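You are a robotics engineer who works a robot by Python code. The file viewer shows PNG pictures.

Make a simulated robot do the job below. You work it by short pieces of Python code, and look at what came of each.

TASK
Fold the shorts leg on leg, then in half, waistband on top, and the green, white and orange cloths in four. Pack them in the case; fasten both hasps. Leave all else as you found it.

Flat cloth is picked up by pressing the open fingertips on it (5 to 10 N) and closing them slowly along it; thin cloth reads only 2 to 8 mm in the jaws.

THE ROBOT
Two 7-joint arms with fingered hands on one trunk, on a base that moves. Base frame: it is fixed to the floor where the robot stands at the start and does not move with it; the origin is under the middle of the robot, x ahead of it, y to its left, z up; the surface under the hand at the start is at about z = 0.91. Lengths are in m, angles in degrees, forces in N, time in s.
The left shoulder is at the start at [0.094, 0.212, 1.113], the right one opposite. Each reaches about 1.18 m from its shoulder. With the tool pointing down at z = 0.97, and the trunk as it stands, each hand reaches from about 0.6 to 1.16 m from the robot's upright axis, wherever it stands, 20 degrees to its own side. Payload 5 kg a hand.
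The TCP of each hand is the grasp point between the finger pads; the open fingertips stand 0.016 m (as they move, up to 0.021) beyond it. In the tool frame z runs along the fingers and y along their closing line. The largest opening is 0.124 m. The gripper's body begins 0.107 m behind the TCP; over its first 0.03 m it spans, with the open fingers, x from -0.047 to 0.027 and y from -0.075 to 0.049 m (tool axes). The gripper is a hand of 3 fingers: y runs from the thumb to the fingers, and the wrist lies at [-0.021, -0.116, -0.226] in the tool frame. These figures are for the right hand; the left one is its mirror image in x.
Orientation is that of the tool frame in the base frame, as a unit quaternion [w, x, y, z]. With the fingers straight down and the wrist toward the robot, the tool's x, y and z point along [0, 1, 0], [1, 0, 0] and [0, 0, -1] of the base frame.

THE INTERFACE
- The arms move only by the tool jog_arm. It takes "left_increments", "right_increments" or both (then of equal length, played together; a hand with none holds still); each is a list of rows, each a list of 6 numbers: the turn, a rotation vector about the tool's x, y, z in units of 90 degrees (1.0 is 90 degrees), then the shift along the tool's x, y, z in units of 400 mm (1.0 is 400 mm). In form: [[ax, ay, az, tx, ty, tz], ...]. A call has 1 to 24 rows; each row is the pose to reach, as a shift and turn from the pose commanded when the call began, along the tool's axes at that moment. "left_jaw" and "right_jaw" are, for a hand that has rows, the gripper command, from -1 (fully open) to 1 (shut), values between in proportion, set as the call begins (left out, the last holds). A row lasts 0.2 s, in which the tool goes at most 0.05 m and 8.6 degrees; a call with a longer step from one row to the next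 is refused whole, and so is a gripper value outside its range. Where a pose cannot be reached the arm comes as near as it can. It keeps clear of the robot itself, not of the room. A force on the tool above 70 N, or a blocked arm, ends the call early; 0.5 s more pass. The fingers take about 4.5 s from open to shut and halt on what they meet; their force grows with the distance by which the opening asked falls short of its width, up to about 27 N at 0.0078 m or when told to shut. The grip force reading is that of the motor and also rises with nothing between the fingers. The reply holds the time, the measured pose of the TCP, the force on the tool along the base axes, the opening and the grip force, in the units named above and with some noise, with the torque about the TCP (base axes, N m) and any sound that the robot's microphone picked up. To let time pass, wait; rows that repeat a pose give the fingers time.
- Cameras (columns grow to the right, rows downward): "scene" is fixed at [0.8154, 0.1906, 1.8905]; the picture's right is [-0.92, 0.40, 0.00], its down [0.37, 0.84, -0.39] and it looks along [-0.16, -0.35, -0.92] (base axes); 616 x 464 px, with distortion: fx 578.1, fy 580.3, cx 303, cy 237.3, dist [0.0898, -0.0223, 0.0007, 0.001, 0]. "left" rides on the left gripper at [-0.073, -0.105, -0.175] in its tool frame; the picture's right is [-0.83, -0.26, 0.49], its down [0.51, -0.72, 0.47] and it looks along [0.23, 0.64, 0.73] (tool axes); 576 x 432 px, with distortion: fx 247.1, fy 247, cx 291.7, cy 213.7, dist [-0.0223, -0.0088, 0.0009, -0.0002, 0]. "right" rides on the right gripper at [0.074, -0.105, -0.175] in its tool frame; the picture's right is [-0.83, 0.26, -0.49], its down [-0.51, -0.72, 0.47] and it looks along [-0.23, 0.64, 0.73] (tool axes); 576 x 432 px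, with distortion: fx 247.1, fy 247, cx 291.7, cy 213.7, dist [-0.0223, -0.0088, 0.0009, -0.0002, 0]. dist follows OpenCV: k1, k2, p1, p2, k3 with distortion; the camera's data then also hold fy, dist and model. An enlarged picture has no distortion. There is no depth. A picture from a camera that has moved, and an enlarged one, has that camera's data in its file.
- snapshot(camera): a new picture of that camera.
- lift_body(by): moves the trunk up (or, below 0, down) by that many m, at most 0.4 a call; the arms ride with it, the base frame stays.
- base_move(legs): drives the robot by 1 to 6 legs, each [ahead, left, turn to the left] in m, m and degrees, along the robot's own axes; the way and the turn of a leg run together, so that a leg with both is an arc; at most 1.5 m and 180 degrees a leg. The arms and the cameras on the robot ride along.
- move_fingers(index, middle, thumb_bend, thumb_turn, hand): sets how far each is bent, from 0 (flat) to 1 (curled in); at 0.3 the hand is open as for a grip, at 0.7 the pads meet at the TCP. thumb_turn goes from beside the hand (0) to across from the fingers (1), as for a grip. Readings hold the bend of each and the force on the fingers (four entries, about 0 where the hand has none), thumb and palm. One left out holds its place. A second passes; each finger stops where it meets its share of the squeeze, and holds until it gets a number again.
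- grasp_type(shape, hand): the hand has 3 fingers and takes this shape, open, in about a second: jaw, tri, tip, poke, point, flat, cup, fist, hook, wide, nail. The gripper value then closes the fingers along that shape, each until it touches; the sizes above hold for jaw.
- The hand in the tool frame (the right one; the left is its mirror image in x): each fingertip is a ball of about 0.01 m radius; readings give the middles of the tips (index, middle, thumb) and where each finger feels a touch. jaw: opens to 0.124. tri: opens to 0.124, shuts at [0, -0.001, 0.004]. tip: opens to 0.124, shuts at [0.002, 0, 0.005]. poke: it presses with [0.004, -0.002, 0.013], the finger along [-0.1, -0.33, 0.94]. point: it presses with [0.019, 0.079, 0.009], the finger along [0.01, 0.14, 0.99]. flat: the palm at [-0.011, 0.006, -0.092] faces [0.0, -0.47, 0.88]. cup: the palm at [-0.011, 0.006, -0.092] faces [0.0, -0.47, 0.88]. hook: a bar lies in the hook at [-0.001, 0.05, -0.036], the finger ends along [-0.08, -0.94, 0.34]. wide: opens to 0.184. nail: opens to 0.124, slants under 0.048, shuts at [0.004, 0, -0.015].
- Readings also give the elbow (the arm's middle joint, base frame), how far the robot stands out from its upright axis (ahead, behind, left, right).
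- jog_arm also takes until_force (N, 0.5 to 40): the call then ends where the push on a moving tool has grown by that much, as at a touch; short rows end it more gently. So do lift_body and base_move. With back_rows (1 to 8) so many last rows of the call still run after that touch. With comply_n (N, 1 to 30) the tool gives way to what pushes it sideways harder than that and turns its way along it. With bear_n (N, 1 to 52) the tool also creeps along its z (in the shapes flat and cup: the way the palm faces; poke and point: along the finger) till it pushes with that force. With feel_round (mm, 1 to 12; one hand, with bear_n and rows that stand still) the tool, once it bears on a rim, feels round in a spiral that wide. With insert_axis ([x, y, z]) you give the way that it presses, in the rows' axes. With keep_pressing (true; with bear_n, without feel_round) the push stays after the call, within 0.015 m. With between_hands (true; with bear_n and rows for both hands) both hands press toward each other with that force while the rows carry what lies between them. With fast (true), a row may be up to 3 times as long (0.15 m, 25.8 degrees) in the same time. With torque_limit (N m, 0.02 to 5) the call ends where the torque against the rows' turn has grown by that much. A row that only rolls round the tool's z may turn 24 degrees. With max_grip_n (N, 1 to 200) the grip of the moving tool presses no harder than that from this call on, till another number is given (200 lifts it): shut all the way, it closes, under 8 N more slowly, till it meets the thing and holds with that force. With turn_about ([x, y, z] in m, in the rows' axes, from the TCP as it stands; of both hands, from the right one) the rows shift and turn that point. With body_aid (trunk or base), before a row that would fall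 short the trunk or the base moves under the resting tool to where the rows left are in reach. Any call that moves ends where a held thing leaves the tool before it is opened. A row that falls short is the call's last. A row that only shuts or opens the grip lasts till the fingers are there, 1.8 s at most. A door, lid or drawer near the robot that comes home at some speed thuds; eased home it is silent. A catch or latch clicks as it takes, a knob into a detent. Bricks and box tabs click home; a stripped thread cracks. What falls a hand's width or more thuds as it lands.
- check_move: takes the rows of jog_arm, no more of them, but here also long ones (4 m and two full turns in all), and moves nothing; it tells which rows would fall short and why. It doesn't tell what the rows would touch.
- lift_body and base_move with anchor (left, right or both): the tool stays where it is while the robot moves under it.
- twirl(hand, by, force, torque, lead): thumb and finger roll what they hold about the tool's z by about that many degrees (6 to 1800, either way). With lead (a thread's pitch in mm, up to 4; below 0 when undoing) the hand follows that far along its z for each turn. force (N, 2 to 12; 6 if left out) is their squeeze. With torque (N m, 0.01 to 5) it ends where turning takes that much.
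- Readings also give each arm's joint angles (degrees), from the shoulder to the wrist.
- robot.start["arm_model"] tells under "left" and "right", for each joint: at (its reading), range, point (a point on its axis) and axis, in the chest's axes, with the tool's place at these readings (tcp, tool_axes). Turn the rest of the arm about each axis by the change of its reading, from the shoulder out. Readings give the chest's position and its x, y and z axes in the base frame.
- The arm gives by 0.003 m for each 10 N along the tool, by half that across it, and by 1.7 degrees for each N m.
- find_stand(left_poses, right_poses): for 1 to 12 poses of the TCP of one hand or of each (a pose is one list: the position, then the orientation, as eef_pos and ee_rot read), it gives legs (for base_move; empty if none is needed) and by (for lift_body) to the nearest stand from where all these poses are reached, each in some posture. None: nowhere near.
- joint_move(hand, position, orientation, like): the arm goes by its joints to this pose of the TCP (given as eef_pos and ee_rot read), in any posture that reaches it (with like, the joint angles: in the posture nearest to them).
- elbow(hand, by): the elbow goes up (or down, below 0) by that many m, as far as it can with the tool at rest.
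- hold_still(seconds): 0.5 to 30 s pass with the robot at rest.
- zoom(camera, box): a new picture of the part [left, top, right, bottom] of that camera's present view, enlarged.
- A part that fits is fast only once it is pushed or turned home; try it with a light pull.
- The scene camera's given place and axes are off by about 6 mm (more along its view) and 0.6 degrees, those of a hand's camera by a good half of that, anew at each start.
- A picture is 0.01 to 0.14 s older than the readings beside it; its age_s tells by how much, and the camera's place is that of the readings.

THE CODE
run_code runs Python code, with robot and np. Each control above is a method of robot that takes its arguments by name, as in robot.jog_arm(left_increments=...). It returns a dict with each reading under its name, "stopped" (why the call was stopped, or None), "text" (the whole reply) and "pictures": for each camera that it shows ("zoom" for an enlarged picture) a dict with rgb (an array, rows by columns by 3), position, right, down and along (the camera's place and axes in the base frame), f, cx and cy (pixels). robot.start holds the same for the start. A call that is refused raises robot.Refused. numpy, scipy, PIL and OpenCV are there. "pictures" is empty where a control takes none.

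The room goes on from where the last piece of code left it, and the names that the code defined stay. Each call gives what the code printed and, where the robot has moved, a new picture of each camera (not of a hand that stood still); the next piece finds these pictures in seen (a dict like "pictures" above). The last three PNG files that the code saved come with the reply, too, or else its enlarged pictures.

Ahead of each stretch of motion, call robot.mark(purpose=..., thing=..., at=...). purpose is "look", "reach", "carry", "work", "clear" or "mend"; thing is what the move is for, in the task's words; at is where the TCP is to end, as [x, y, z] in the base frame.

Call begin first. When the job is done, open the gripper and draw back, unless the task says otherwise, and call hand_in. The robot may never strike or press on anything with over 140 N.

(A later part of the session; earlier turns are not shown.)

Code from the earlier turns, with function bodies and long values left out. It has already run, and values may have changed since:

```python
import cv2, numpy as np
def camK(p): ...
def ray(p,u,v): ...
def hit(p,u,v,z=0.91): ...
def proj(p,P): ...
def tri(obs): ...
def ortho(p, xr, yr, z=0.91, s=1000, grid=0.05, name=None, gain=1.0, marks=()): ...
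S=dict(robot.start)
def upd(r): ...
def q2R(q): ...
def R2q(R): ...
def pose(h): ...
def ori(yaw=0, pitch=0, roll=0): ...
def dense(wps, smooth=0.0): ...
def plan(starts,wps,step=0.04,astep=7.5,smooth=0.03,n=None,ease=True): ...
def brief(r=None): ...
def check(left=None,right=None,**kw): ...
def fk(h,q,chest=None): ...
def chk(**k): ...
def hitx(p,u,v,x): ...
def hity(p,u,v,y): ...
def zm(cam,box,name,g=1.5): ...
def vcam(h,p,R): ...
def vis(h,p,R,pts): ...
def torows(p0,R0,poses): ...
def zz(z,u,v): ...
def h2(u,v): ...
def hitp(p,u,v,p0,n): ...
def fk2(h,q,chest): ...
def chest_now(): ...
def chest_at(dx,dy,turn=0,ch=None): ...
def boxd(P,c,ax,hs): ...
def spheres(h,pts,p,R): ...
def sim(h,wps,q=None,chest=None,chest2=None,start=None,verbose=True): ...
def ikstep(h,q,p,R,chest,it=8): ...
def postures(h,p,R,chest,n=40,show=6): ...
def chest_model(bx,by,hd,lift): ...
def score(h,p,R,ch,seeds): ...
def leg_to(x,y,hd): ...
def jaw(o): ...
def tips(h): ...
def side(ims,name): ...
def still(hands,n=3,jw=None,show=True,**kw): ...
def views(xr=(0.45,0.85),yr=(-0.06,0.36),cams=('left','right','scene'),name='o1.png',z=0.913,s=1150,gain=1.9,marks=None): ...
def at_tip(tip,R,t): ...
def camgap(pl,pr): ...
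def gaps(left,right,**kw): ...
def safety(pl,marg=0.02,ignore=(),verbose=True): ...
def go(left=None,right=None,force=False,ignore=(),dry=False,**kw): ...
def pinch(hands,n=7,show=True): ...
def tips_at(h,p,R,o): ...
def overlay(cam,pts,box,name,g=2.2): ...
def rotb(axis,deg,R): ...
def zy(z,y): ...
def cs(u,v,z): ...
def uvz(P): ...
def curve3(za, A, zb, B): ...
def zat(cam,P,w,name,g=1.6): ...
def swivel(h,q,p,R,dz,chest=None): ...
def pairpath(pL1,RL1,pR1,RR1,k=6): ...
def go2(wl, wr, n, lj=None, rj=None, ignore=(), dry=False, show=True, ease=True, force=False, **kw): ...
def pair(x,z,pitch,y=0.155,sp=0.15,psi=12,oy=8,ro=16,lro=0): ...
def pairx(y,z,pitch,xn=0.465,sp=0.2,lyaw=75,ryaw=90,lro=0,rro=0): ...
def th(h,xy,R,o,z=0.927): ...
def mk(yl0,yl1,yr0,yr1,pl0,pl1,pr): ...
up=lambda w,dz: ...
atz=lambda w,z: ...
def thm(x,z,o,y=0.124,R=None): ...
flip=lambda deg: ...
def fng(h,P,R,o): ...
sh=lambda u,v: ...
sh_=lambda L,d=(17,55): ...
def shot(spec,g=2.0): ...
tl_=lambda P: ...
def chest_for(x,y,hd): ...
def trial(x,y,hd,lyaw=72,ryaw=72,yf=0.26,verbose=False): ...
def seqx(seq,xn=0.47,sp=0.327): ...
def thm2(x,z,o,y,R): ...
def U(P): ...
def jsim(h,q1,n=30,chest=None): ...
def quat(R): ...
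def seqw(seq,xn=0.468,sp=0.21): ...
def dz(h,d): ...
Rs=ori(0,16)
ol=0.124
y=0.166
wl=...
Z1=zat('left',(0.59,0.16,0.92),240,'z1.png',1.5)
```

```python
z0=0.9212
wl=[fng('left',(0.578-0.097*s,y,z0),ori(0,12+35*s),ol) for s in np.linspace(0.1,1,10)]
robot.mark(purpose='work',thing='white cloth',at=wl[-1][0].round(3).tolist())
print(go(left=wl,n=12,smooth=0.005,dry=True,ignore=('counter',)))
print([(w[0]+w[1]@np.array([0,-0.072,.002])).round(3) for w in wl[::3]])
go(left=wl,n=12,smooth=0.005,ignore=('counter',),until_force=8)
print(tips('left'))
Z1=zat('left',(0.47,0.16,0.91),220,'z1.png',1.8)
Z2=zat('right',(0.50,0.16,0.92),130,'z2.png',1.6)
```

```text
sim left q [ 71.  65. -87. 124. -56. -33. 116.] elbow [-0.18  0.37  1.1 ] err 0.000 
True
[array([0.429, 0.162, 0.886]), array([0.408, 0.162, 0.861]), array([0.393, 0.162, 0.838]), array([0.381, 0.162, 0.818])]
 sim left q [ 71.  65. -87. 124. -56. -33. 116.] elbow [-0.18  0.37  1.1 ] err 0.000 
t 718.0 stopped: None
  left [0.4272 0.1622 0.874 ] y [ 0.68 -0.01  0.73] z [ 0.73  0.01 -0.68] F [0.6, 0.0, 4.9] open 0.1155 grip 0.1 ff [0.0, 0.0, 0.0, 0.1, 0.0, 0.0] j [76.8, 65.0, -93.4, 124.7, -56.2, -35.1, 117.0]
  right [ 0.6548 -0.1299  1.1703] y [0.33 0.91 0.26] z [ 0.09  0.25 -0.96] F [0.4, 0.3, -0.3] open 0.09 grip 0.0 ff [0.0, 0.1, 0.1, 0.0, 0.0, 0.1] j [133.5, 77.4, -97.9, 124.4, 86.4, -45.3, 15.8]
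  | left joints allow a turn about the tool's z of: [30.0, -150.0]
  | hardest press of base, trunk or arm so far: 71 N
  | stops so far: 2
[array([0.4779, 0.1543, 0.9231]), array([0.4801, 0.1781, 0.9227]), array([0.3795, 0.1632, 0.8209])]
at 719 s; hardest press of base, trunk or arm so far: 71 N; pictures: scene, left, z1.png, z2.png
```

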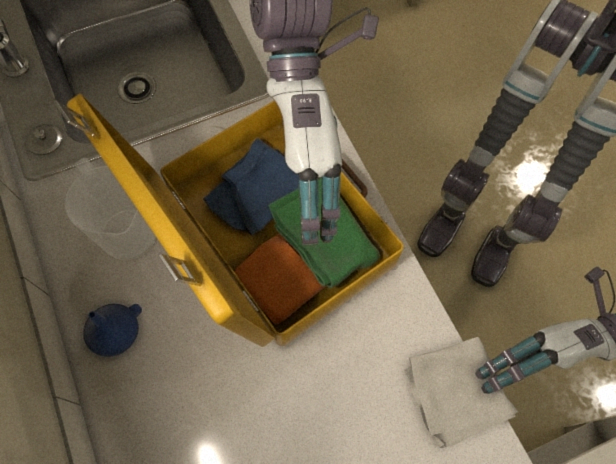

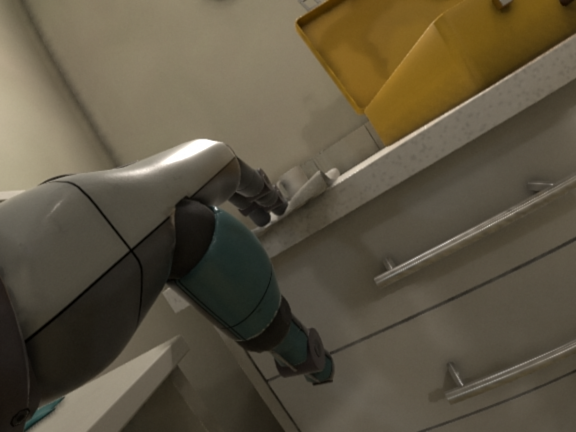

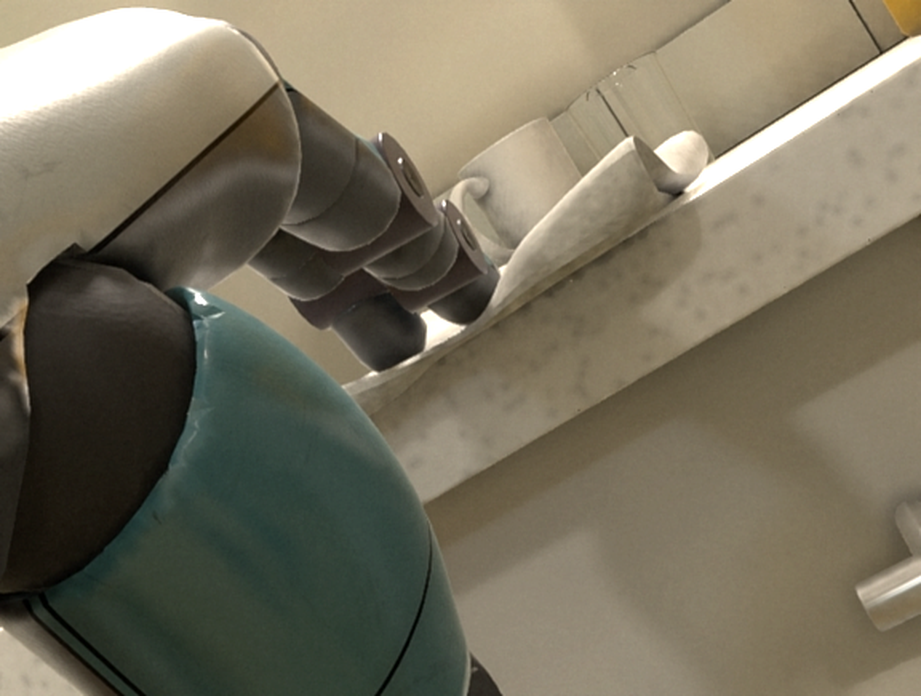

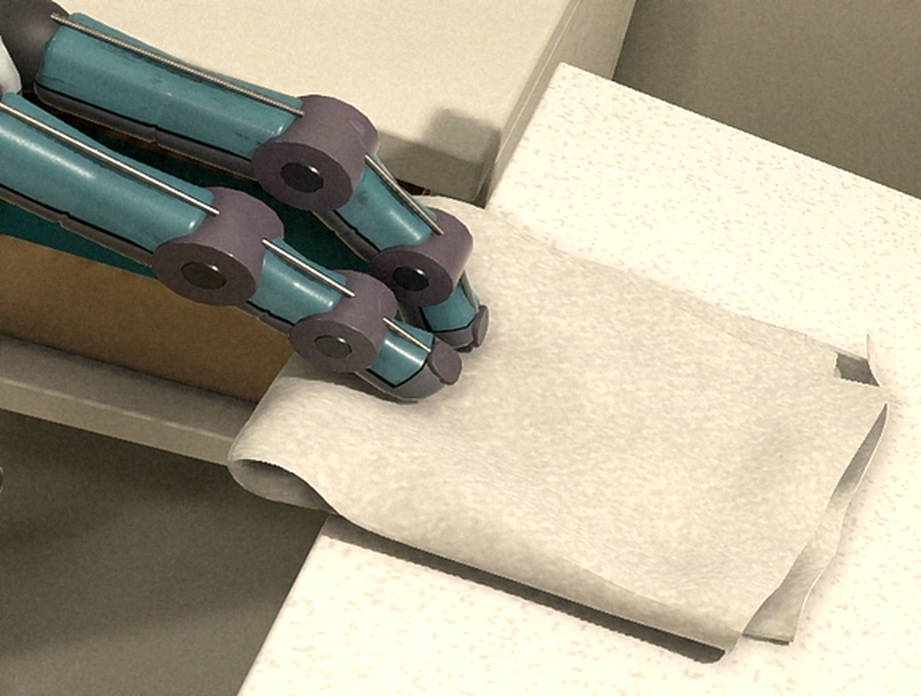

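```python
N=14;P=[]
for k in range(1,N+1):
    s=k/N;ok=max(0.04,0.1179-0.0055*(k-0.0))
    P.append(fng('left',(0.480-0.006*s,y,0.9232),ori(0,47+4*s),ok))
robot.mark(purpose='reach',thing='white cloth',at=P[-1][0].round(3).tolist())
r=upd(robot.jog_arm(left_increments=torows(*pose('left'),P),left_jaw=jaw(0.04)));brief(r)
print(tips('left'))
Z1=zat('left',(0.46,0.16,0.91),180,'z1.png',1.8)
Z2=zat('right',(0.50,0.16,0.92),130,'z2.png',1.6)
```

```text
t 721.9 stopped: None
  left [0.4514 0.1632 0.9012] y [0.63 0.01 0.77] z [ 0.77 -0.01 -0.63] F [-0.7, 0.1, 0.8] open 0.0501 grip 0.1 ff [0.0, 0.1, 0.1, 0.0, 0.0, 0.1] j [78.1, 63.5, -92.1, 124.0, -58.2, -35.9, 120.1]
  right [ 0.6549 -0.1297  1.1701] y [0.33 0.91 0.26] z [ 0.09  0.24 -0.97] F [0.0, 0.1, -0.7] open 0.09 grip 0.0 ff [0.0, 0.0, 0.0, 0.0, 0.0, 0.0] j [133.7, 77.4, -97.7, 124.4, 86.6, -45.5, 15.8]
  | left joints allow a turn about the tool's z of: [100.0, -150.0]
  | hardest press of base, trunk or arm so far: 71 N
  | stops so far: 2
[array([0.4768, 0.1558, 0.9244]), array([0.4814, 0.1786, 0.9297]), array([0.4347, 0.1626, 0.8765])]
at 722 s; hardest press of base, trunk or arm so far: 71 N; pictures: scene, left, z1.png, z2.png
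```

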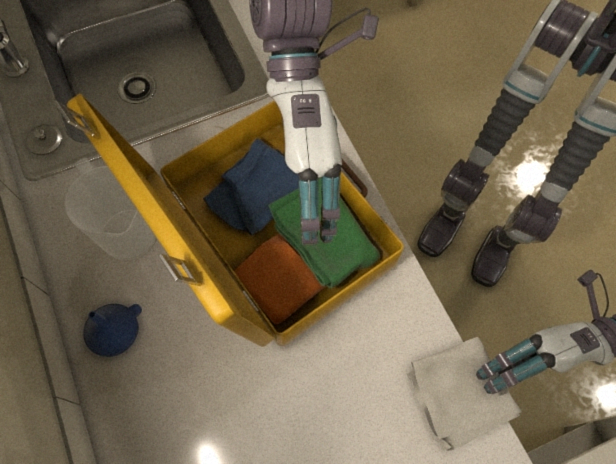

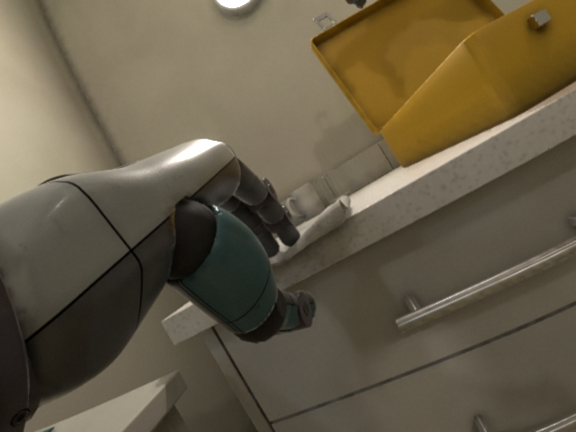

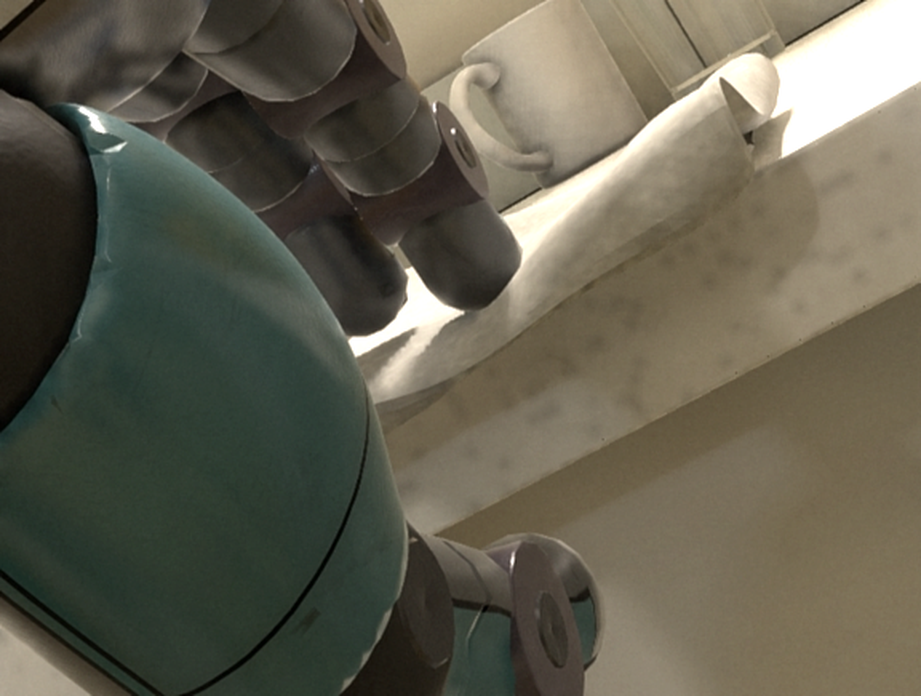

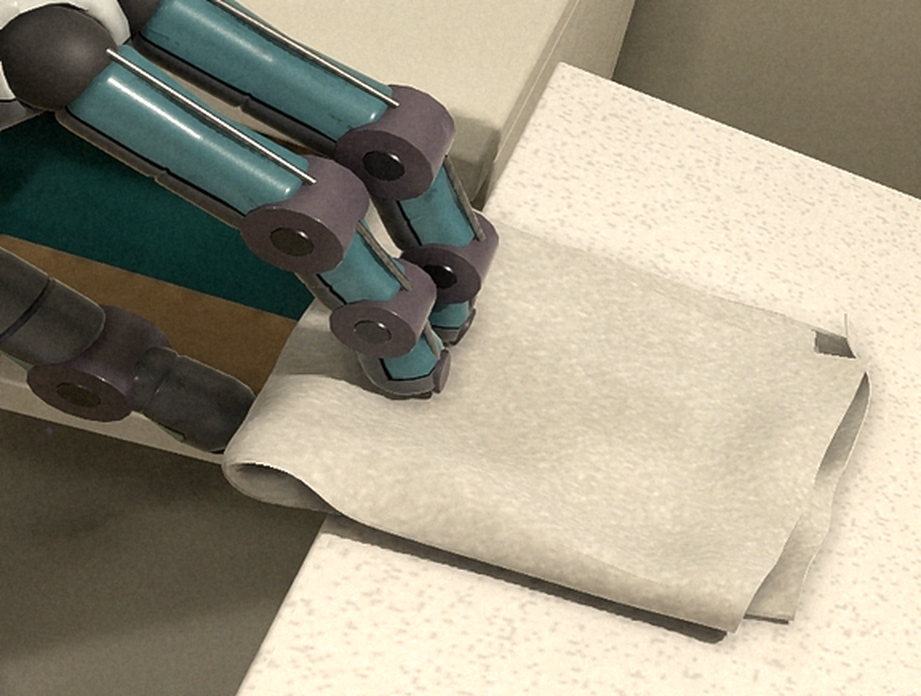

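```python
N=11;P=[]
kk=[0,2,4,7,10,11];tx=[0.4347,0.445,0.453,0.457,0.458,0.458];tz=[0.8765,0.881,0.888,0.900,0.913,0.915]
for k in range(1,N+1):
    ok=max(0.0,0.050-0.0052*k)
    P.append(thm2(np.interp(k,kk,tx),np.interp(k,kk,tz),ok,0.1626,ori(0,51+5*min(1,k/4))))
robot.mark(purpose='reach',thing='white cloth',at=P[-1][0].round(3).tolist())
r=upd(robot.jog_arm(left_increments=torows(*pose('left'),P),left_jaw=1));brief(r)
print(tips('left'))
Z1=zat('left',(0.46,0.16,0.92),180,'z1.png',1.8)
Z2=zat('right',(0.50,0.16,0.92),130,'z2.png',1.6)
```

```text
t 725.1 stopped: None
  left [0.4611 0.162  0.9249] y [ 0.56 -0.    0.83] z [ 0.83  0.   -0.56] F [-0.5, 0.1, 0.5] open 0.0051 grip 27.1 ff [0.0, 0.0, 0.0, 0.0, 0.0, 0.1] j [76.2, 62.8, -89.4, 123.7, -64.5, -37.7, 123.7]
  right [ 0.6549 -0.1296  1.1702] y [0.33 0.91 0.26] z [ 0.09  0.24 -0.97] F [0.2, 0.5, -0.3] open 0.09 grip 0.1 ff [0.1, 0.1, 0.1, 0.1, 0.0, 0.0] j [133.7, 77.4, -97.7, 124.4, 86.6, -45.5, 15.8]
  | left joints allow a turn about the tool's z of: [100.0, -160.0]
  | hardest press of base, trunk or arm so far: 71 N
  | stops so far: 2
[array([0.4764, 0.1527, 0.942 ]), array([0.4712, 0.1779, 0.9314]), array([0.463 , 0.1591, 0.926 ])]
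at 725 s; hardest press of base, trunk or arm so far: 71 N; pictures: scene, left, z1.png, z2.png
```

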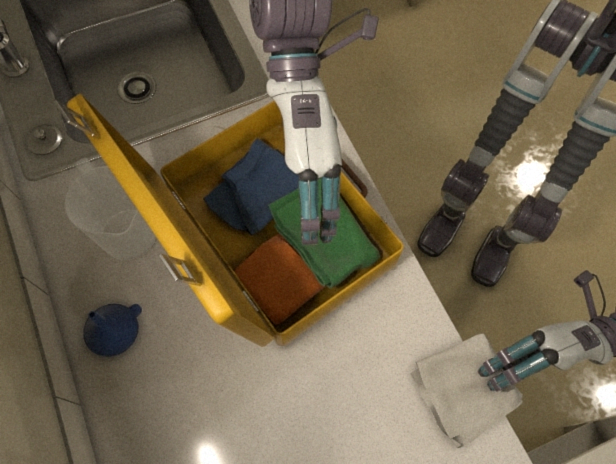

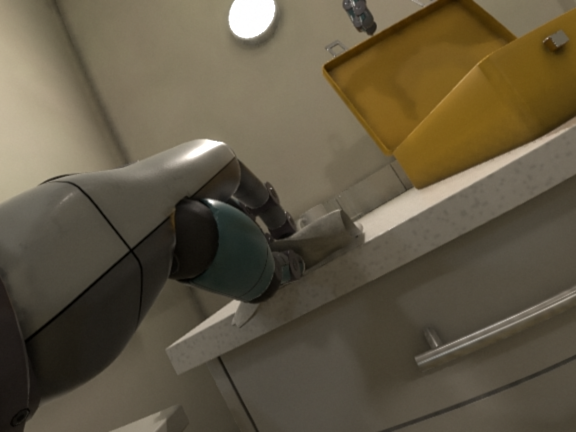

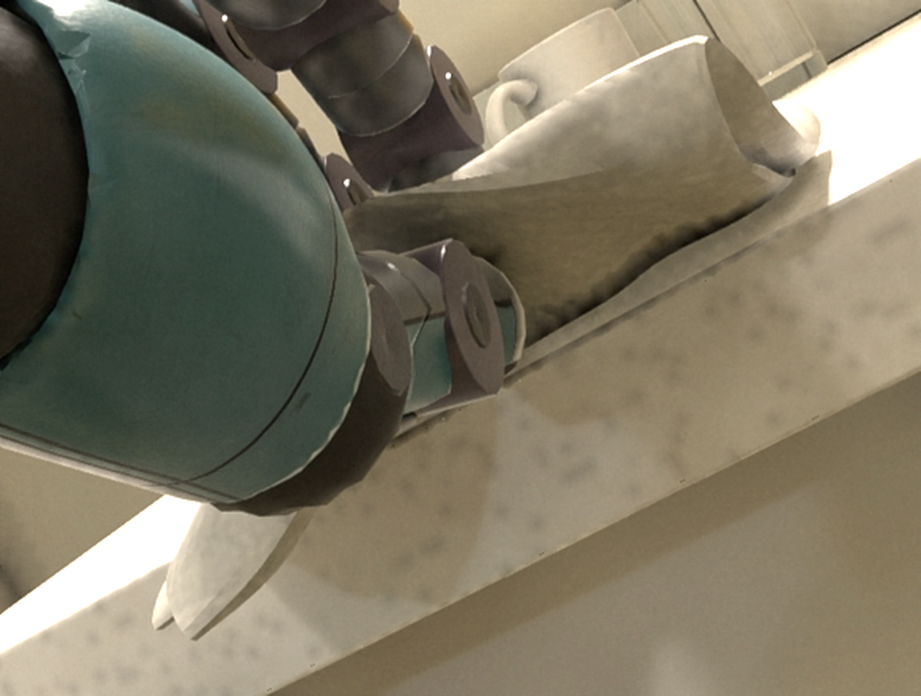

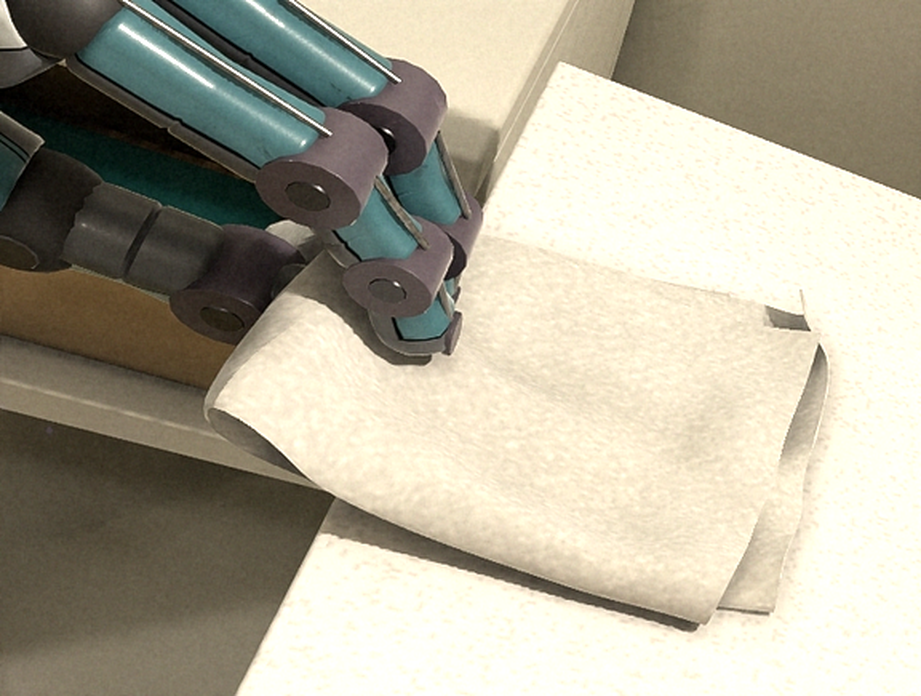

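```python
wl=[((0.475,0.162,0.985),ori(0,50)),((0.53,0.14,1.10),ori(-14,32))]
wr=[((0.63,-0.30,1.17),ori(70,15))]
robot.mark(purpose='carry',thing='white cloth',at=[0.53,0.14,1.10])
go(left=wl,right=wr,step=0.025,astep=6,ignore=('counter',))
Z1=zat('left',(0.55,0.14,1.06),300,'z1.png',1.6)
Z2=zat('right',(0.54,0.14,1.05),130,'z2.png',1.6)
Z3=zat('scene',cs(0.12,0.17,0.95),260,'z3.png',1.5)
```

```text
sim left q [ 134.   55. -117.  123.   24.  -17.   74.] elbow [-0.06  0.4   1.35] err 0.000 
 sim right q [130. 100. -90. 130. 103. -52.  -6.] elbow [ 0.38 -0.84  1.25] err 0.000 
t 728.0 stopped: None
  left [0.5289 0.1386 1.1011] y [ 0.82 -0.2   0.53] z [ 0.52 -0.13 -0.85] F [-0.4, 0.1, 0.0] open 0.0033 grip 26.9 ff [0.0, 0.1, 0.1, 0.0, 0.0, 0.1] j [134.5, 54.9, -117.9, 123.4, 22.4, -17.2, 76.0]
  right [ 0.6299 -0.2998  1.1695] y [0.33 0.91 0.26] z [ 0.09  0.25 -0.97] F [0.4, 0.4, -0.6] open 0.09 grip 0.2 ff [0.0, 0.1, 0.1, 0.1, 0.1, 0.0] j [134.8, 100.0, -94.1, 129.8, 102.5, -52.1, -6.4]
  | left joints allow a turn about the tool's z of: [360.0, -140.0]
  | right joints allow a turn about the tool's z of: [150.0, -180.0]
  | hardest press of base, trunk or arm so far: 71 N
  | stops so far: 2
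at 728 s; hardest press of base, trunk or arm so far: 71 N; pictures: scene, right, left, z1.png, z2.png, z3.png
```

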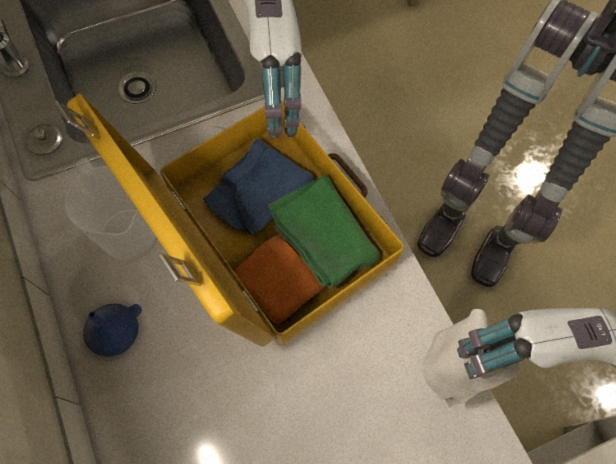

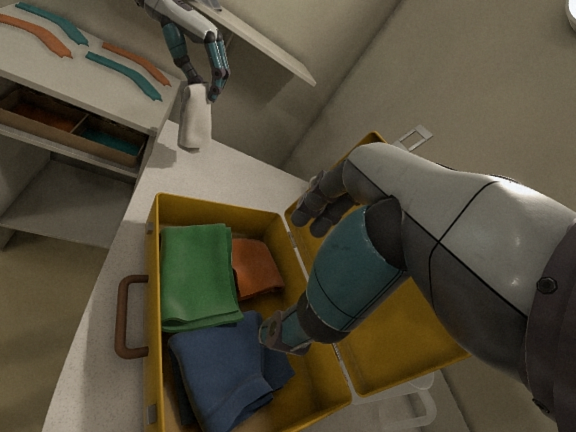

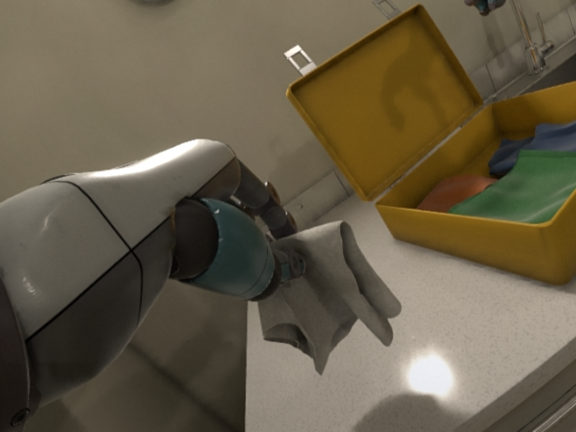

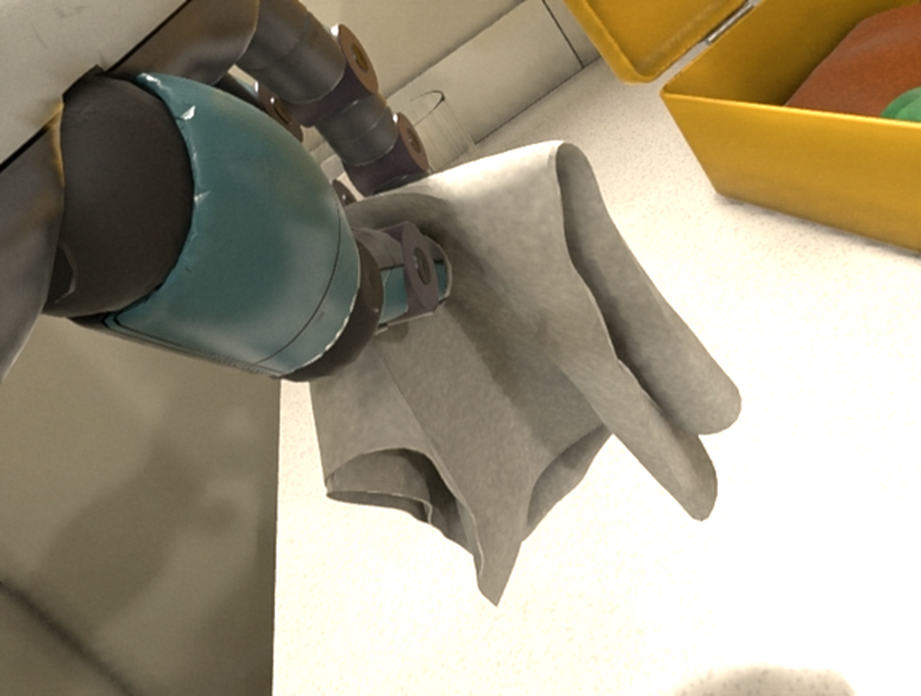

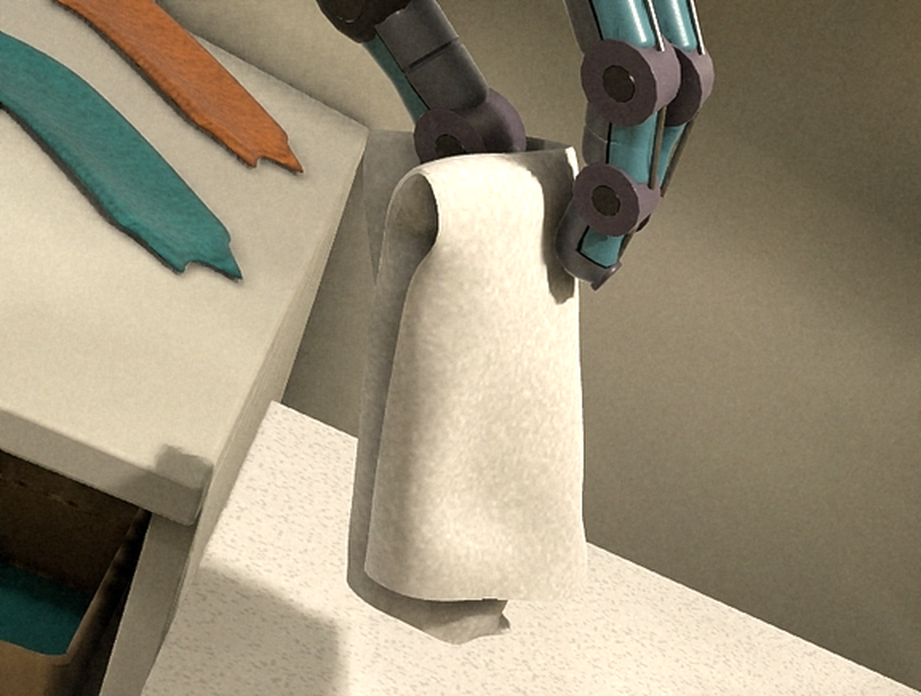

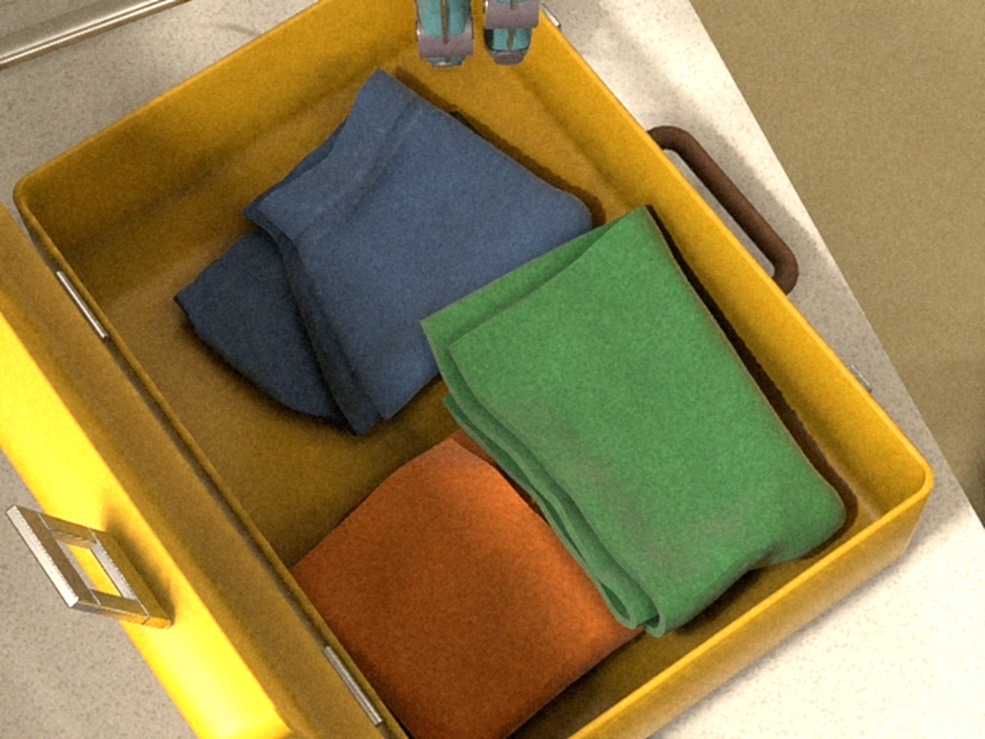

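```python
print(pose('left')[0], pose('right')[0], S['left_finger_force'])
for n,(u,v) in [('g front far',(648,207)),('g rear far',(422,322)),('g rear near',(655,632)),('g front near',(845,515)),('o rear near',(470,738)),('o rear far',(295,570)),('o far',(455,437))]:
    print(n,np.round(uvz(hit(*zz(Z3,u,v),0.945)),3))
Z1=zat('scene',(0.54,0.14,1.06),130,'z1.png',1.4)
Z2=zat('right',cs(0.09,0.13,0.95),260,'z2.png',1.7)
Z3b=zat('left',cs(0.09,0.13,0.95),200,'z3.png',1.7)
```

```text
[0.5289 0.1386 1.1011] [ 0.6299 -0.2998  1.1695] 26.9
g front far [0.007 0.201 0.945]
g rear far [0.131 0.214 0.945]
g rear near [0.134 0.025 0.945]
g front near [0.029 0.019 0.945]
o rear near [0.229 0.033 0.945]
o rear far [0.249 0.144 0.945]
o far [0.153 0.156 0.945]
at 728 s; hardest press of base, trunk or arm so far: 71 N; pictures: z1.png, z2.png, z3.png
```

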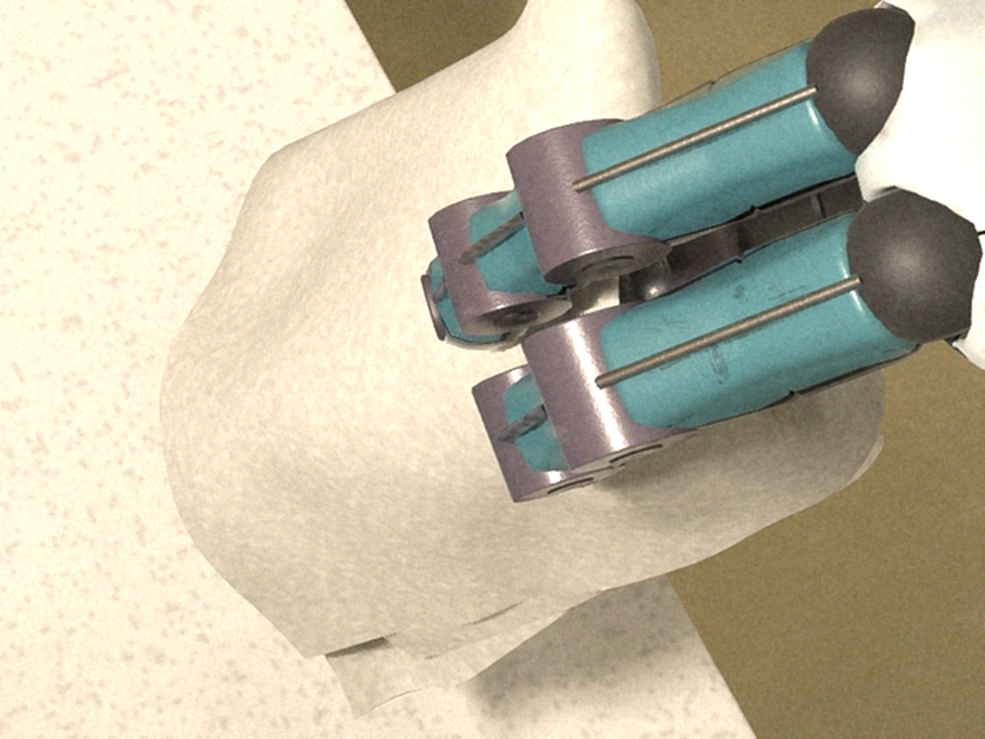

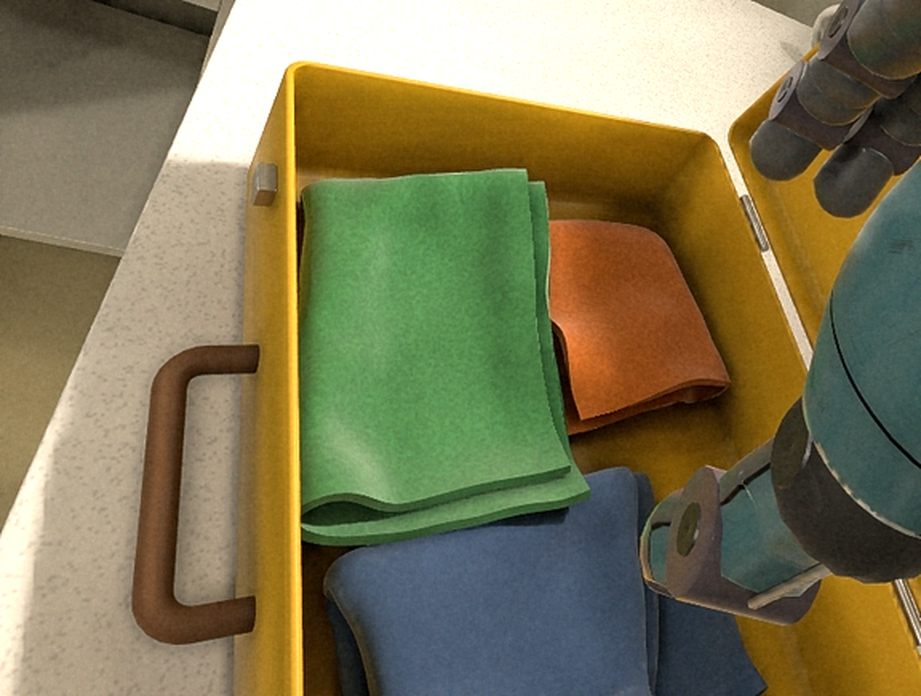

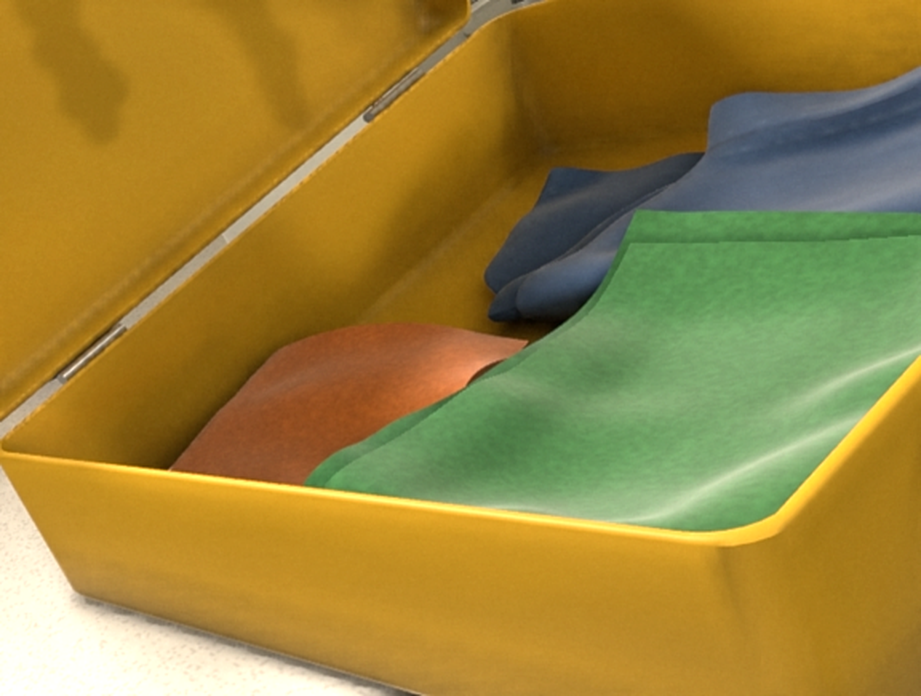

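```python
for n,ob in [('g top rear far',[zz(Z3,450,346),zz(Z2,570,468),zz(Z3b,622,242)]),('g 2nd rear far',[zz(Z3,422,322),zz(Z2,590,487),zz(Z3b,637,211)]),('g rear near',[zz(Z3,660,622),zz(Z2,526,169)]),('g front far',[zz(Z3,648,207),zz(Z2,302,520)])]:
    X,e=tri(ob);print(n,np.round(uvz(X),3),np.round(e,4))
wl=[(cs(0.085,-0.02,1.17),ori(-45,28)),(cs(0.085,0.12,1.15),ori(-72,36)),(cs(0.085,0.185,1.11),ori(-78,40))]
wr=[((0.59,-0.52,1.14),ori(70,5))]
pl=plan({'left':pose('left'),'right':pose('right')},{'left':wl,'right':wr})
print(min(camgap(a,b) for a,b in zip(pl['left'],pl['right'])))
print(go(left=wl,right=wr,dry=True))
wl2=[(cs(0.085,0.18,1.07),ori(-78,40)),(cs(0.085,0.15,1.035),ori(-78,38)),(cs(0.085,0.11,1.0),ori(-78,30)),(cs(0.085,0.078,0.976),ori(-78,18))]
print(go(left=wl+wl2,right=wr,dry=True,ignore=('case',)))
```

```text
g top rear far [0.124 0.198 0.95 ] [0.0058 0.0009 0.0064]
g 2nd rear far [0.128 0.212 0.956] [0.0064 0.0031 0.0082]
g rear near [0.133 0.024 0.959] [0.0002 0.0002]
g front far [0.01  0.201 0.948] [0.0028 0.0028]
0.23619451264745692
 sim left q [ 130.    9. -116.   90.   24.   38.   69.] elbow [0.27 0.23 1.37] err 0.000 
 sim right q [129. 121. -85. 125. 115. -72. -31.] elbow [ 0.22 -0.89  1.22] err 0.000 
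True
 sim left q [ 134.    8. -130.   89.   10.   37.   77.] elbow [0.27 0.22 1.4 ] err 0.000 
 sim right q [127. 121. -84. 125. 116. -71. -31.] elbow [ 0.21 -0.89  1.22] err 0.000 
True
at 728 s; hardest press of base, trunk or arm so far: 71 N; pictures: none, as the robot has not moved
```

```python
wl=[(cs(0.085,-0.02,1.16),ori(-45,30)),(cs(0.083,0.12,1.145),ori(-72,38)),(cs(0.083,0.185,1.095),ori(-78,44))]
wr=[((0.60,-0.47,1.15),ori(70,8))]
pl=plan({'left':pose('left'),'right':pose('right')},{'left':wl,'right':wr})
g=min(camgap(a,b) for a,b in zip(pl['left'],pl['right']));print(g)
robot.mark(purpose='carry',thing='white cloth',at=np.round(wl[-1][0],3).tolist())
if g>0.05:
    go(left=wl,right=wr,step=0.03,astep=6)
Z1=zat('left',cs(0.083,0.18,1.0),300,'z1.png',1.7)
Z2=zat('right',cs(0.083,0.18,1.02),220,'z2.png',1.7)
Z3=zat('scene',cs(0.083,0.18,1.0),220,'z3.png',1.5)
```

```text
0.19114599509333877
 sim left q [ 124.   11. -113.   90.   23.   38.   67.] elbow [0.27 0.24 1.33] err 0.000 
 sim right q [128. 117. -85. 127. 115. -66. -26.] elbow [ 0.25 -0.89  1.23] err 0.000 
t 732.6 stopped: None
  left [ 0.6335 -0.2369  1.0936] y [ 0.15 -0.7   0.7 ] z [ 0.14 -0.68 -0.72] F [0.0, 0.2, -0.2] open 0.0036 grip 27.2 ff [0.0, 0.1, 0.0, 0.1, 0.0, 0.0] j [125.8, 10.4, -115.2, 89.4, 26.4, 38.9, 64.8]
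  right [ 0.6008 -0.4702  1.151 ] y [0.34 0.93 0.13] z [ 0.04  0.13 -0.99] F [0.3, 0.6, -1.5] open 0.09 grip 0.0 ff [0.1, 0.0, 0.0, 0.0, 0.0, 0.0] j [137.6, 116.4, -90.9, 126.9, 112.0, -70.5, -24.2]
  | left joints allow a turn about the tool's z of: [360.0, -240.0]
  | right joints allow a turn about the tool's z of: [70.0, -100.0]
  | hardest press of base, trunk or arm so far: 71 N
  | stops so far: 2
at 733 s; hardest press of base, trunk or arm so far: 71 N; pictures: scene, right, left, z1.png, z2.png, z3.png
```

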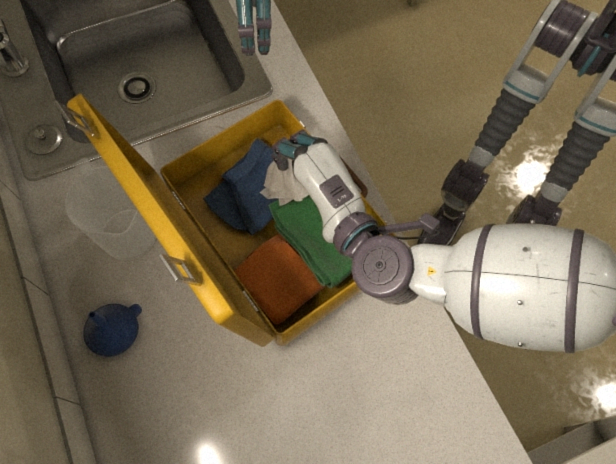

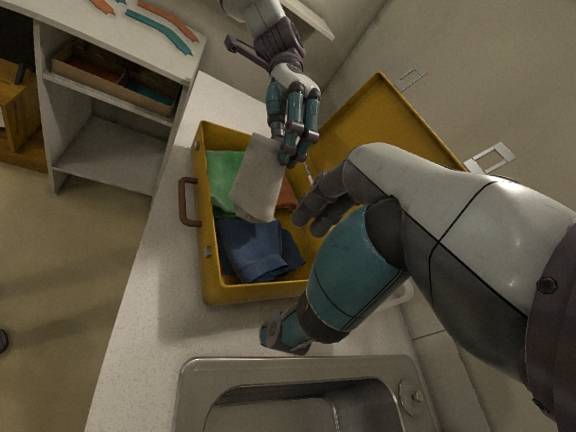

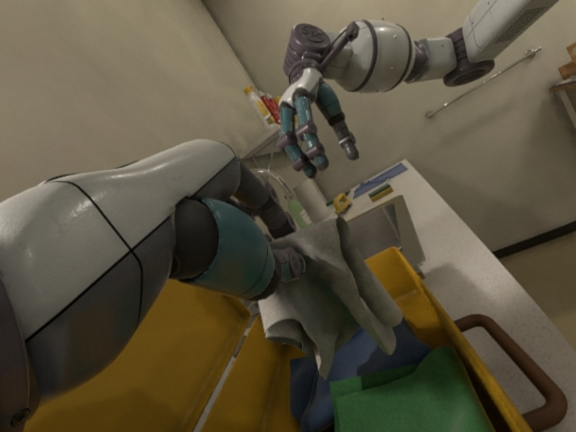

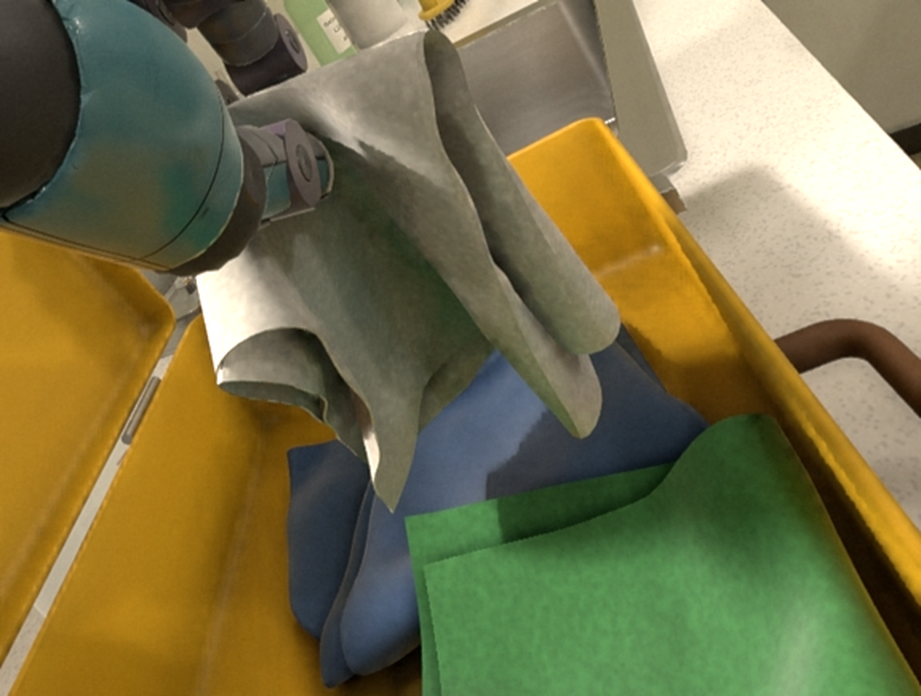

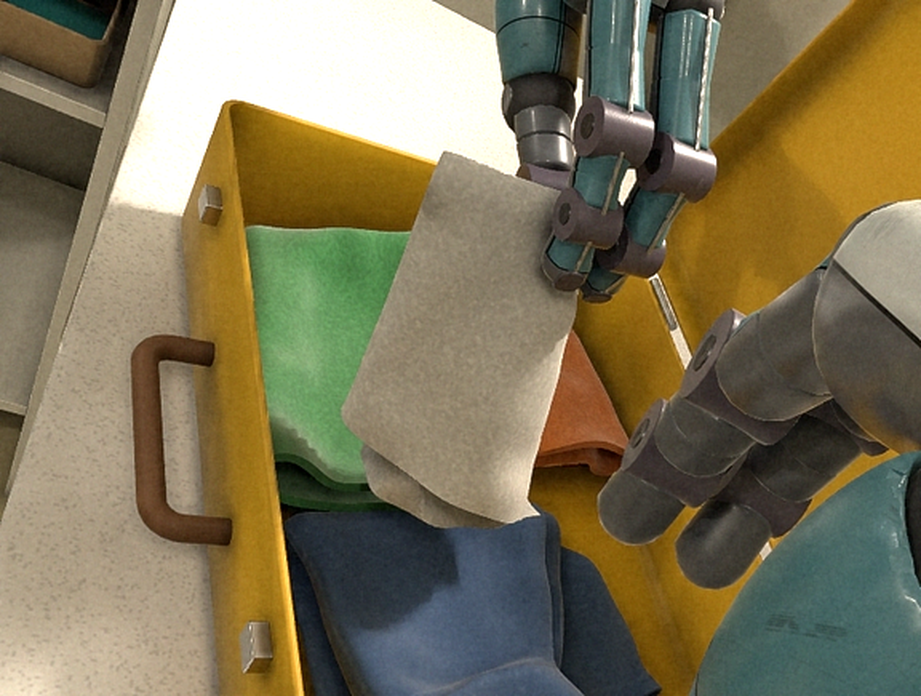

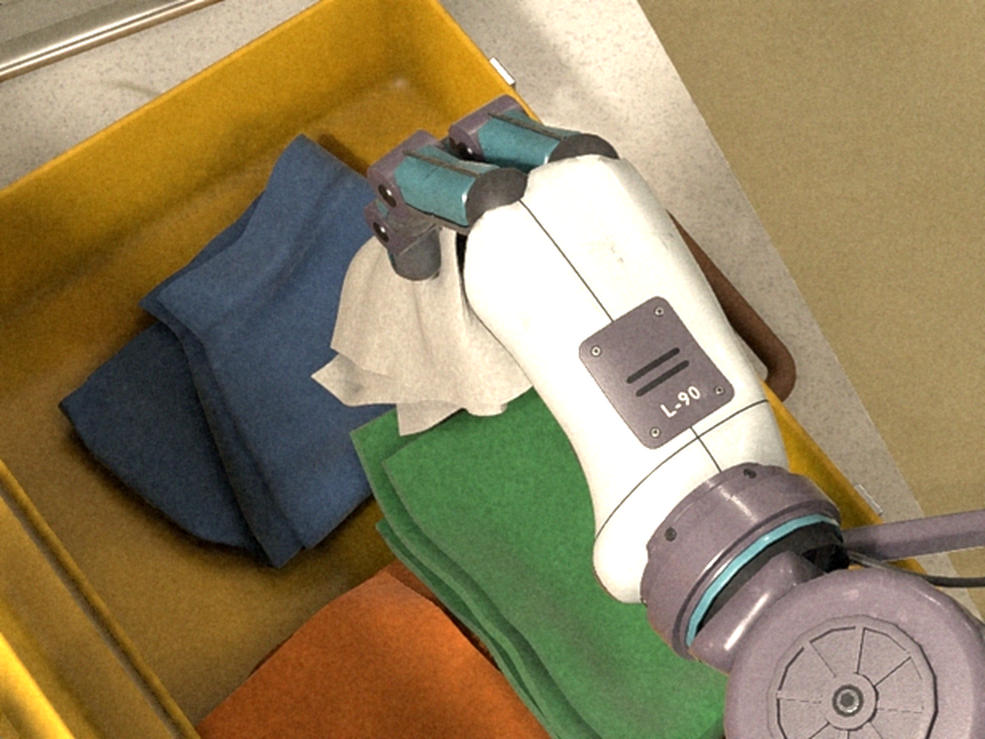

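```python
Lp={'a':(391,511),'b':(218,382),'c':(585,436),'d':(612,340),'e':(323,420),'rollR':(432,32),'rollL':(198,280)}
Sp={'1':(313,376),'2':(331,345),'3':(402,434),'4':(500,412),'5':(398,403),'6':(350,404),'7':(528,385)}
for a,p in Lp.items():
    for b,q in Sp.items():
        X,e=tri([zz(Z1,*p),zz(Z3,*q)])
        if e[0]<0.008 and 0.94<X[2]<1.12: print(a,b,np.round(uvz(X),3),round(e[0],4))
Rp={'topfold':(342,412),'botfold':(368,485),'rollR':(443,152),'hem':(538,516),'mid':(440,527)}
for a,p in Lp.items():
    for b,q in Rp.items():
        X,e=tri([zz(Z1,*p),zz(Z2,*q)])
        if e[0]<0.006 and 0.94<X[2]<1.12: print(a,b,np.round(uvz(X),3),round(e[0],4))
print(np.round(uvz(pose('left')[0]),3))
Z3c=zat('scene',cs(0.1,0.19,1.0),96,'z3.png',1.3)
```

```text
a 1 [0.135 0.237 0.946] 0.0079
a 3 [0.121 0.192 0.974] 0.0024
a 4 [0.097 0.158 1.007] 0.0033
a 5 [0.118 0.198 0.974] 0.0036
a 6 [0.129 0.217 0.958] 0.0028
b 1 [0.151 0.201 1.037] 0.0002
b 2 [0.144 0.2   1.042] 0.0063
b 4 [0.111 0.138 1.068] 0.0018
b 5 [0.133 0.17  1.051] 0.0026
b 6 [0.145 0.185 1.042] 0.004
b 7 [0.103 0.134 1.074] 0.0035
e 1 [0.139 0.223 0.993] 0.0015
e 2 [0.132 0.222 0.999] 0.0049
e 4 [0.102 0.151 1.038] 0.0031
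e 5 [0.123 0.188 1.013] 0.0042
e 6 [0.133 0.205 1.001] 0.0058
e 7 [0.093 0.147 1.046] 0.0025
rollL 2 [0.141 0.198 1.069] 0.0066
rollL 7 [0.101 0.134 1.092] 0.0054
a rollR [0.069 0.096 1.058] 0.0027
a hem [0.139 0.222 0.955] 0.006
c topfold [0.045 0.187 0.977] 0.0046
c botfold [0.055 0.212 0.958] 0.0007
d topfold [0.03  0.202 0.994] 0.0014
e rollR [0.07  0.105 1.068] 0.0042
rollR rollR [0.026 0.177 1.112] 0.0026
rollR hem [0.039 0.316 1.086] 0.0046
[0.083 0.184 1.094]
at 733 s; hardest press of base, trunk or arm so far: 71 N; pictures: z3.png
```

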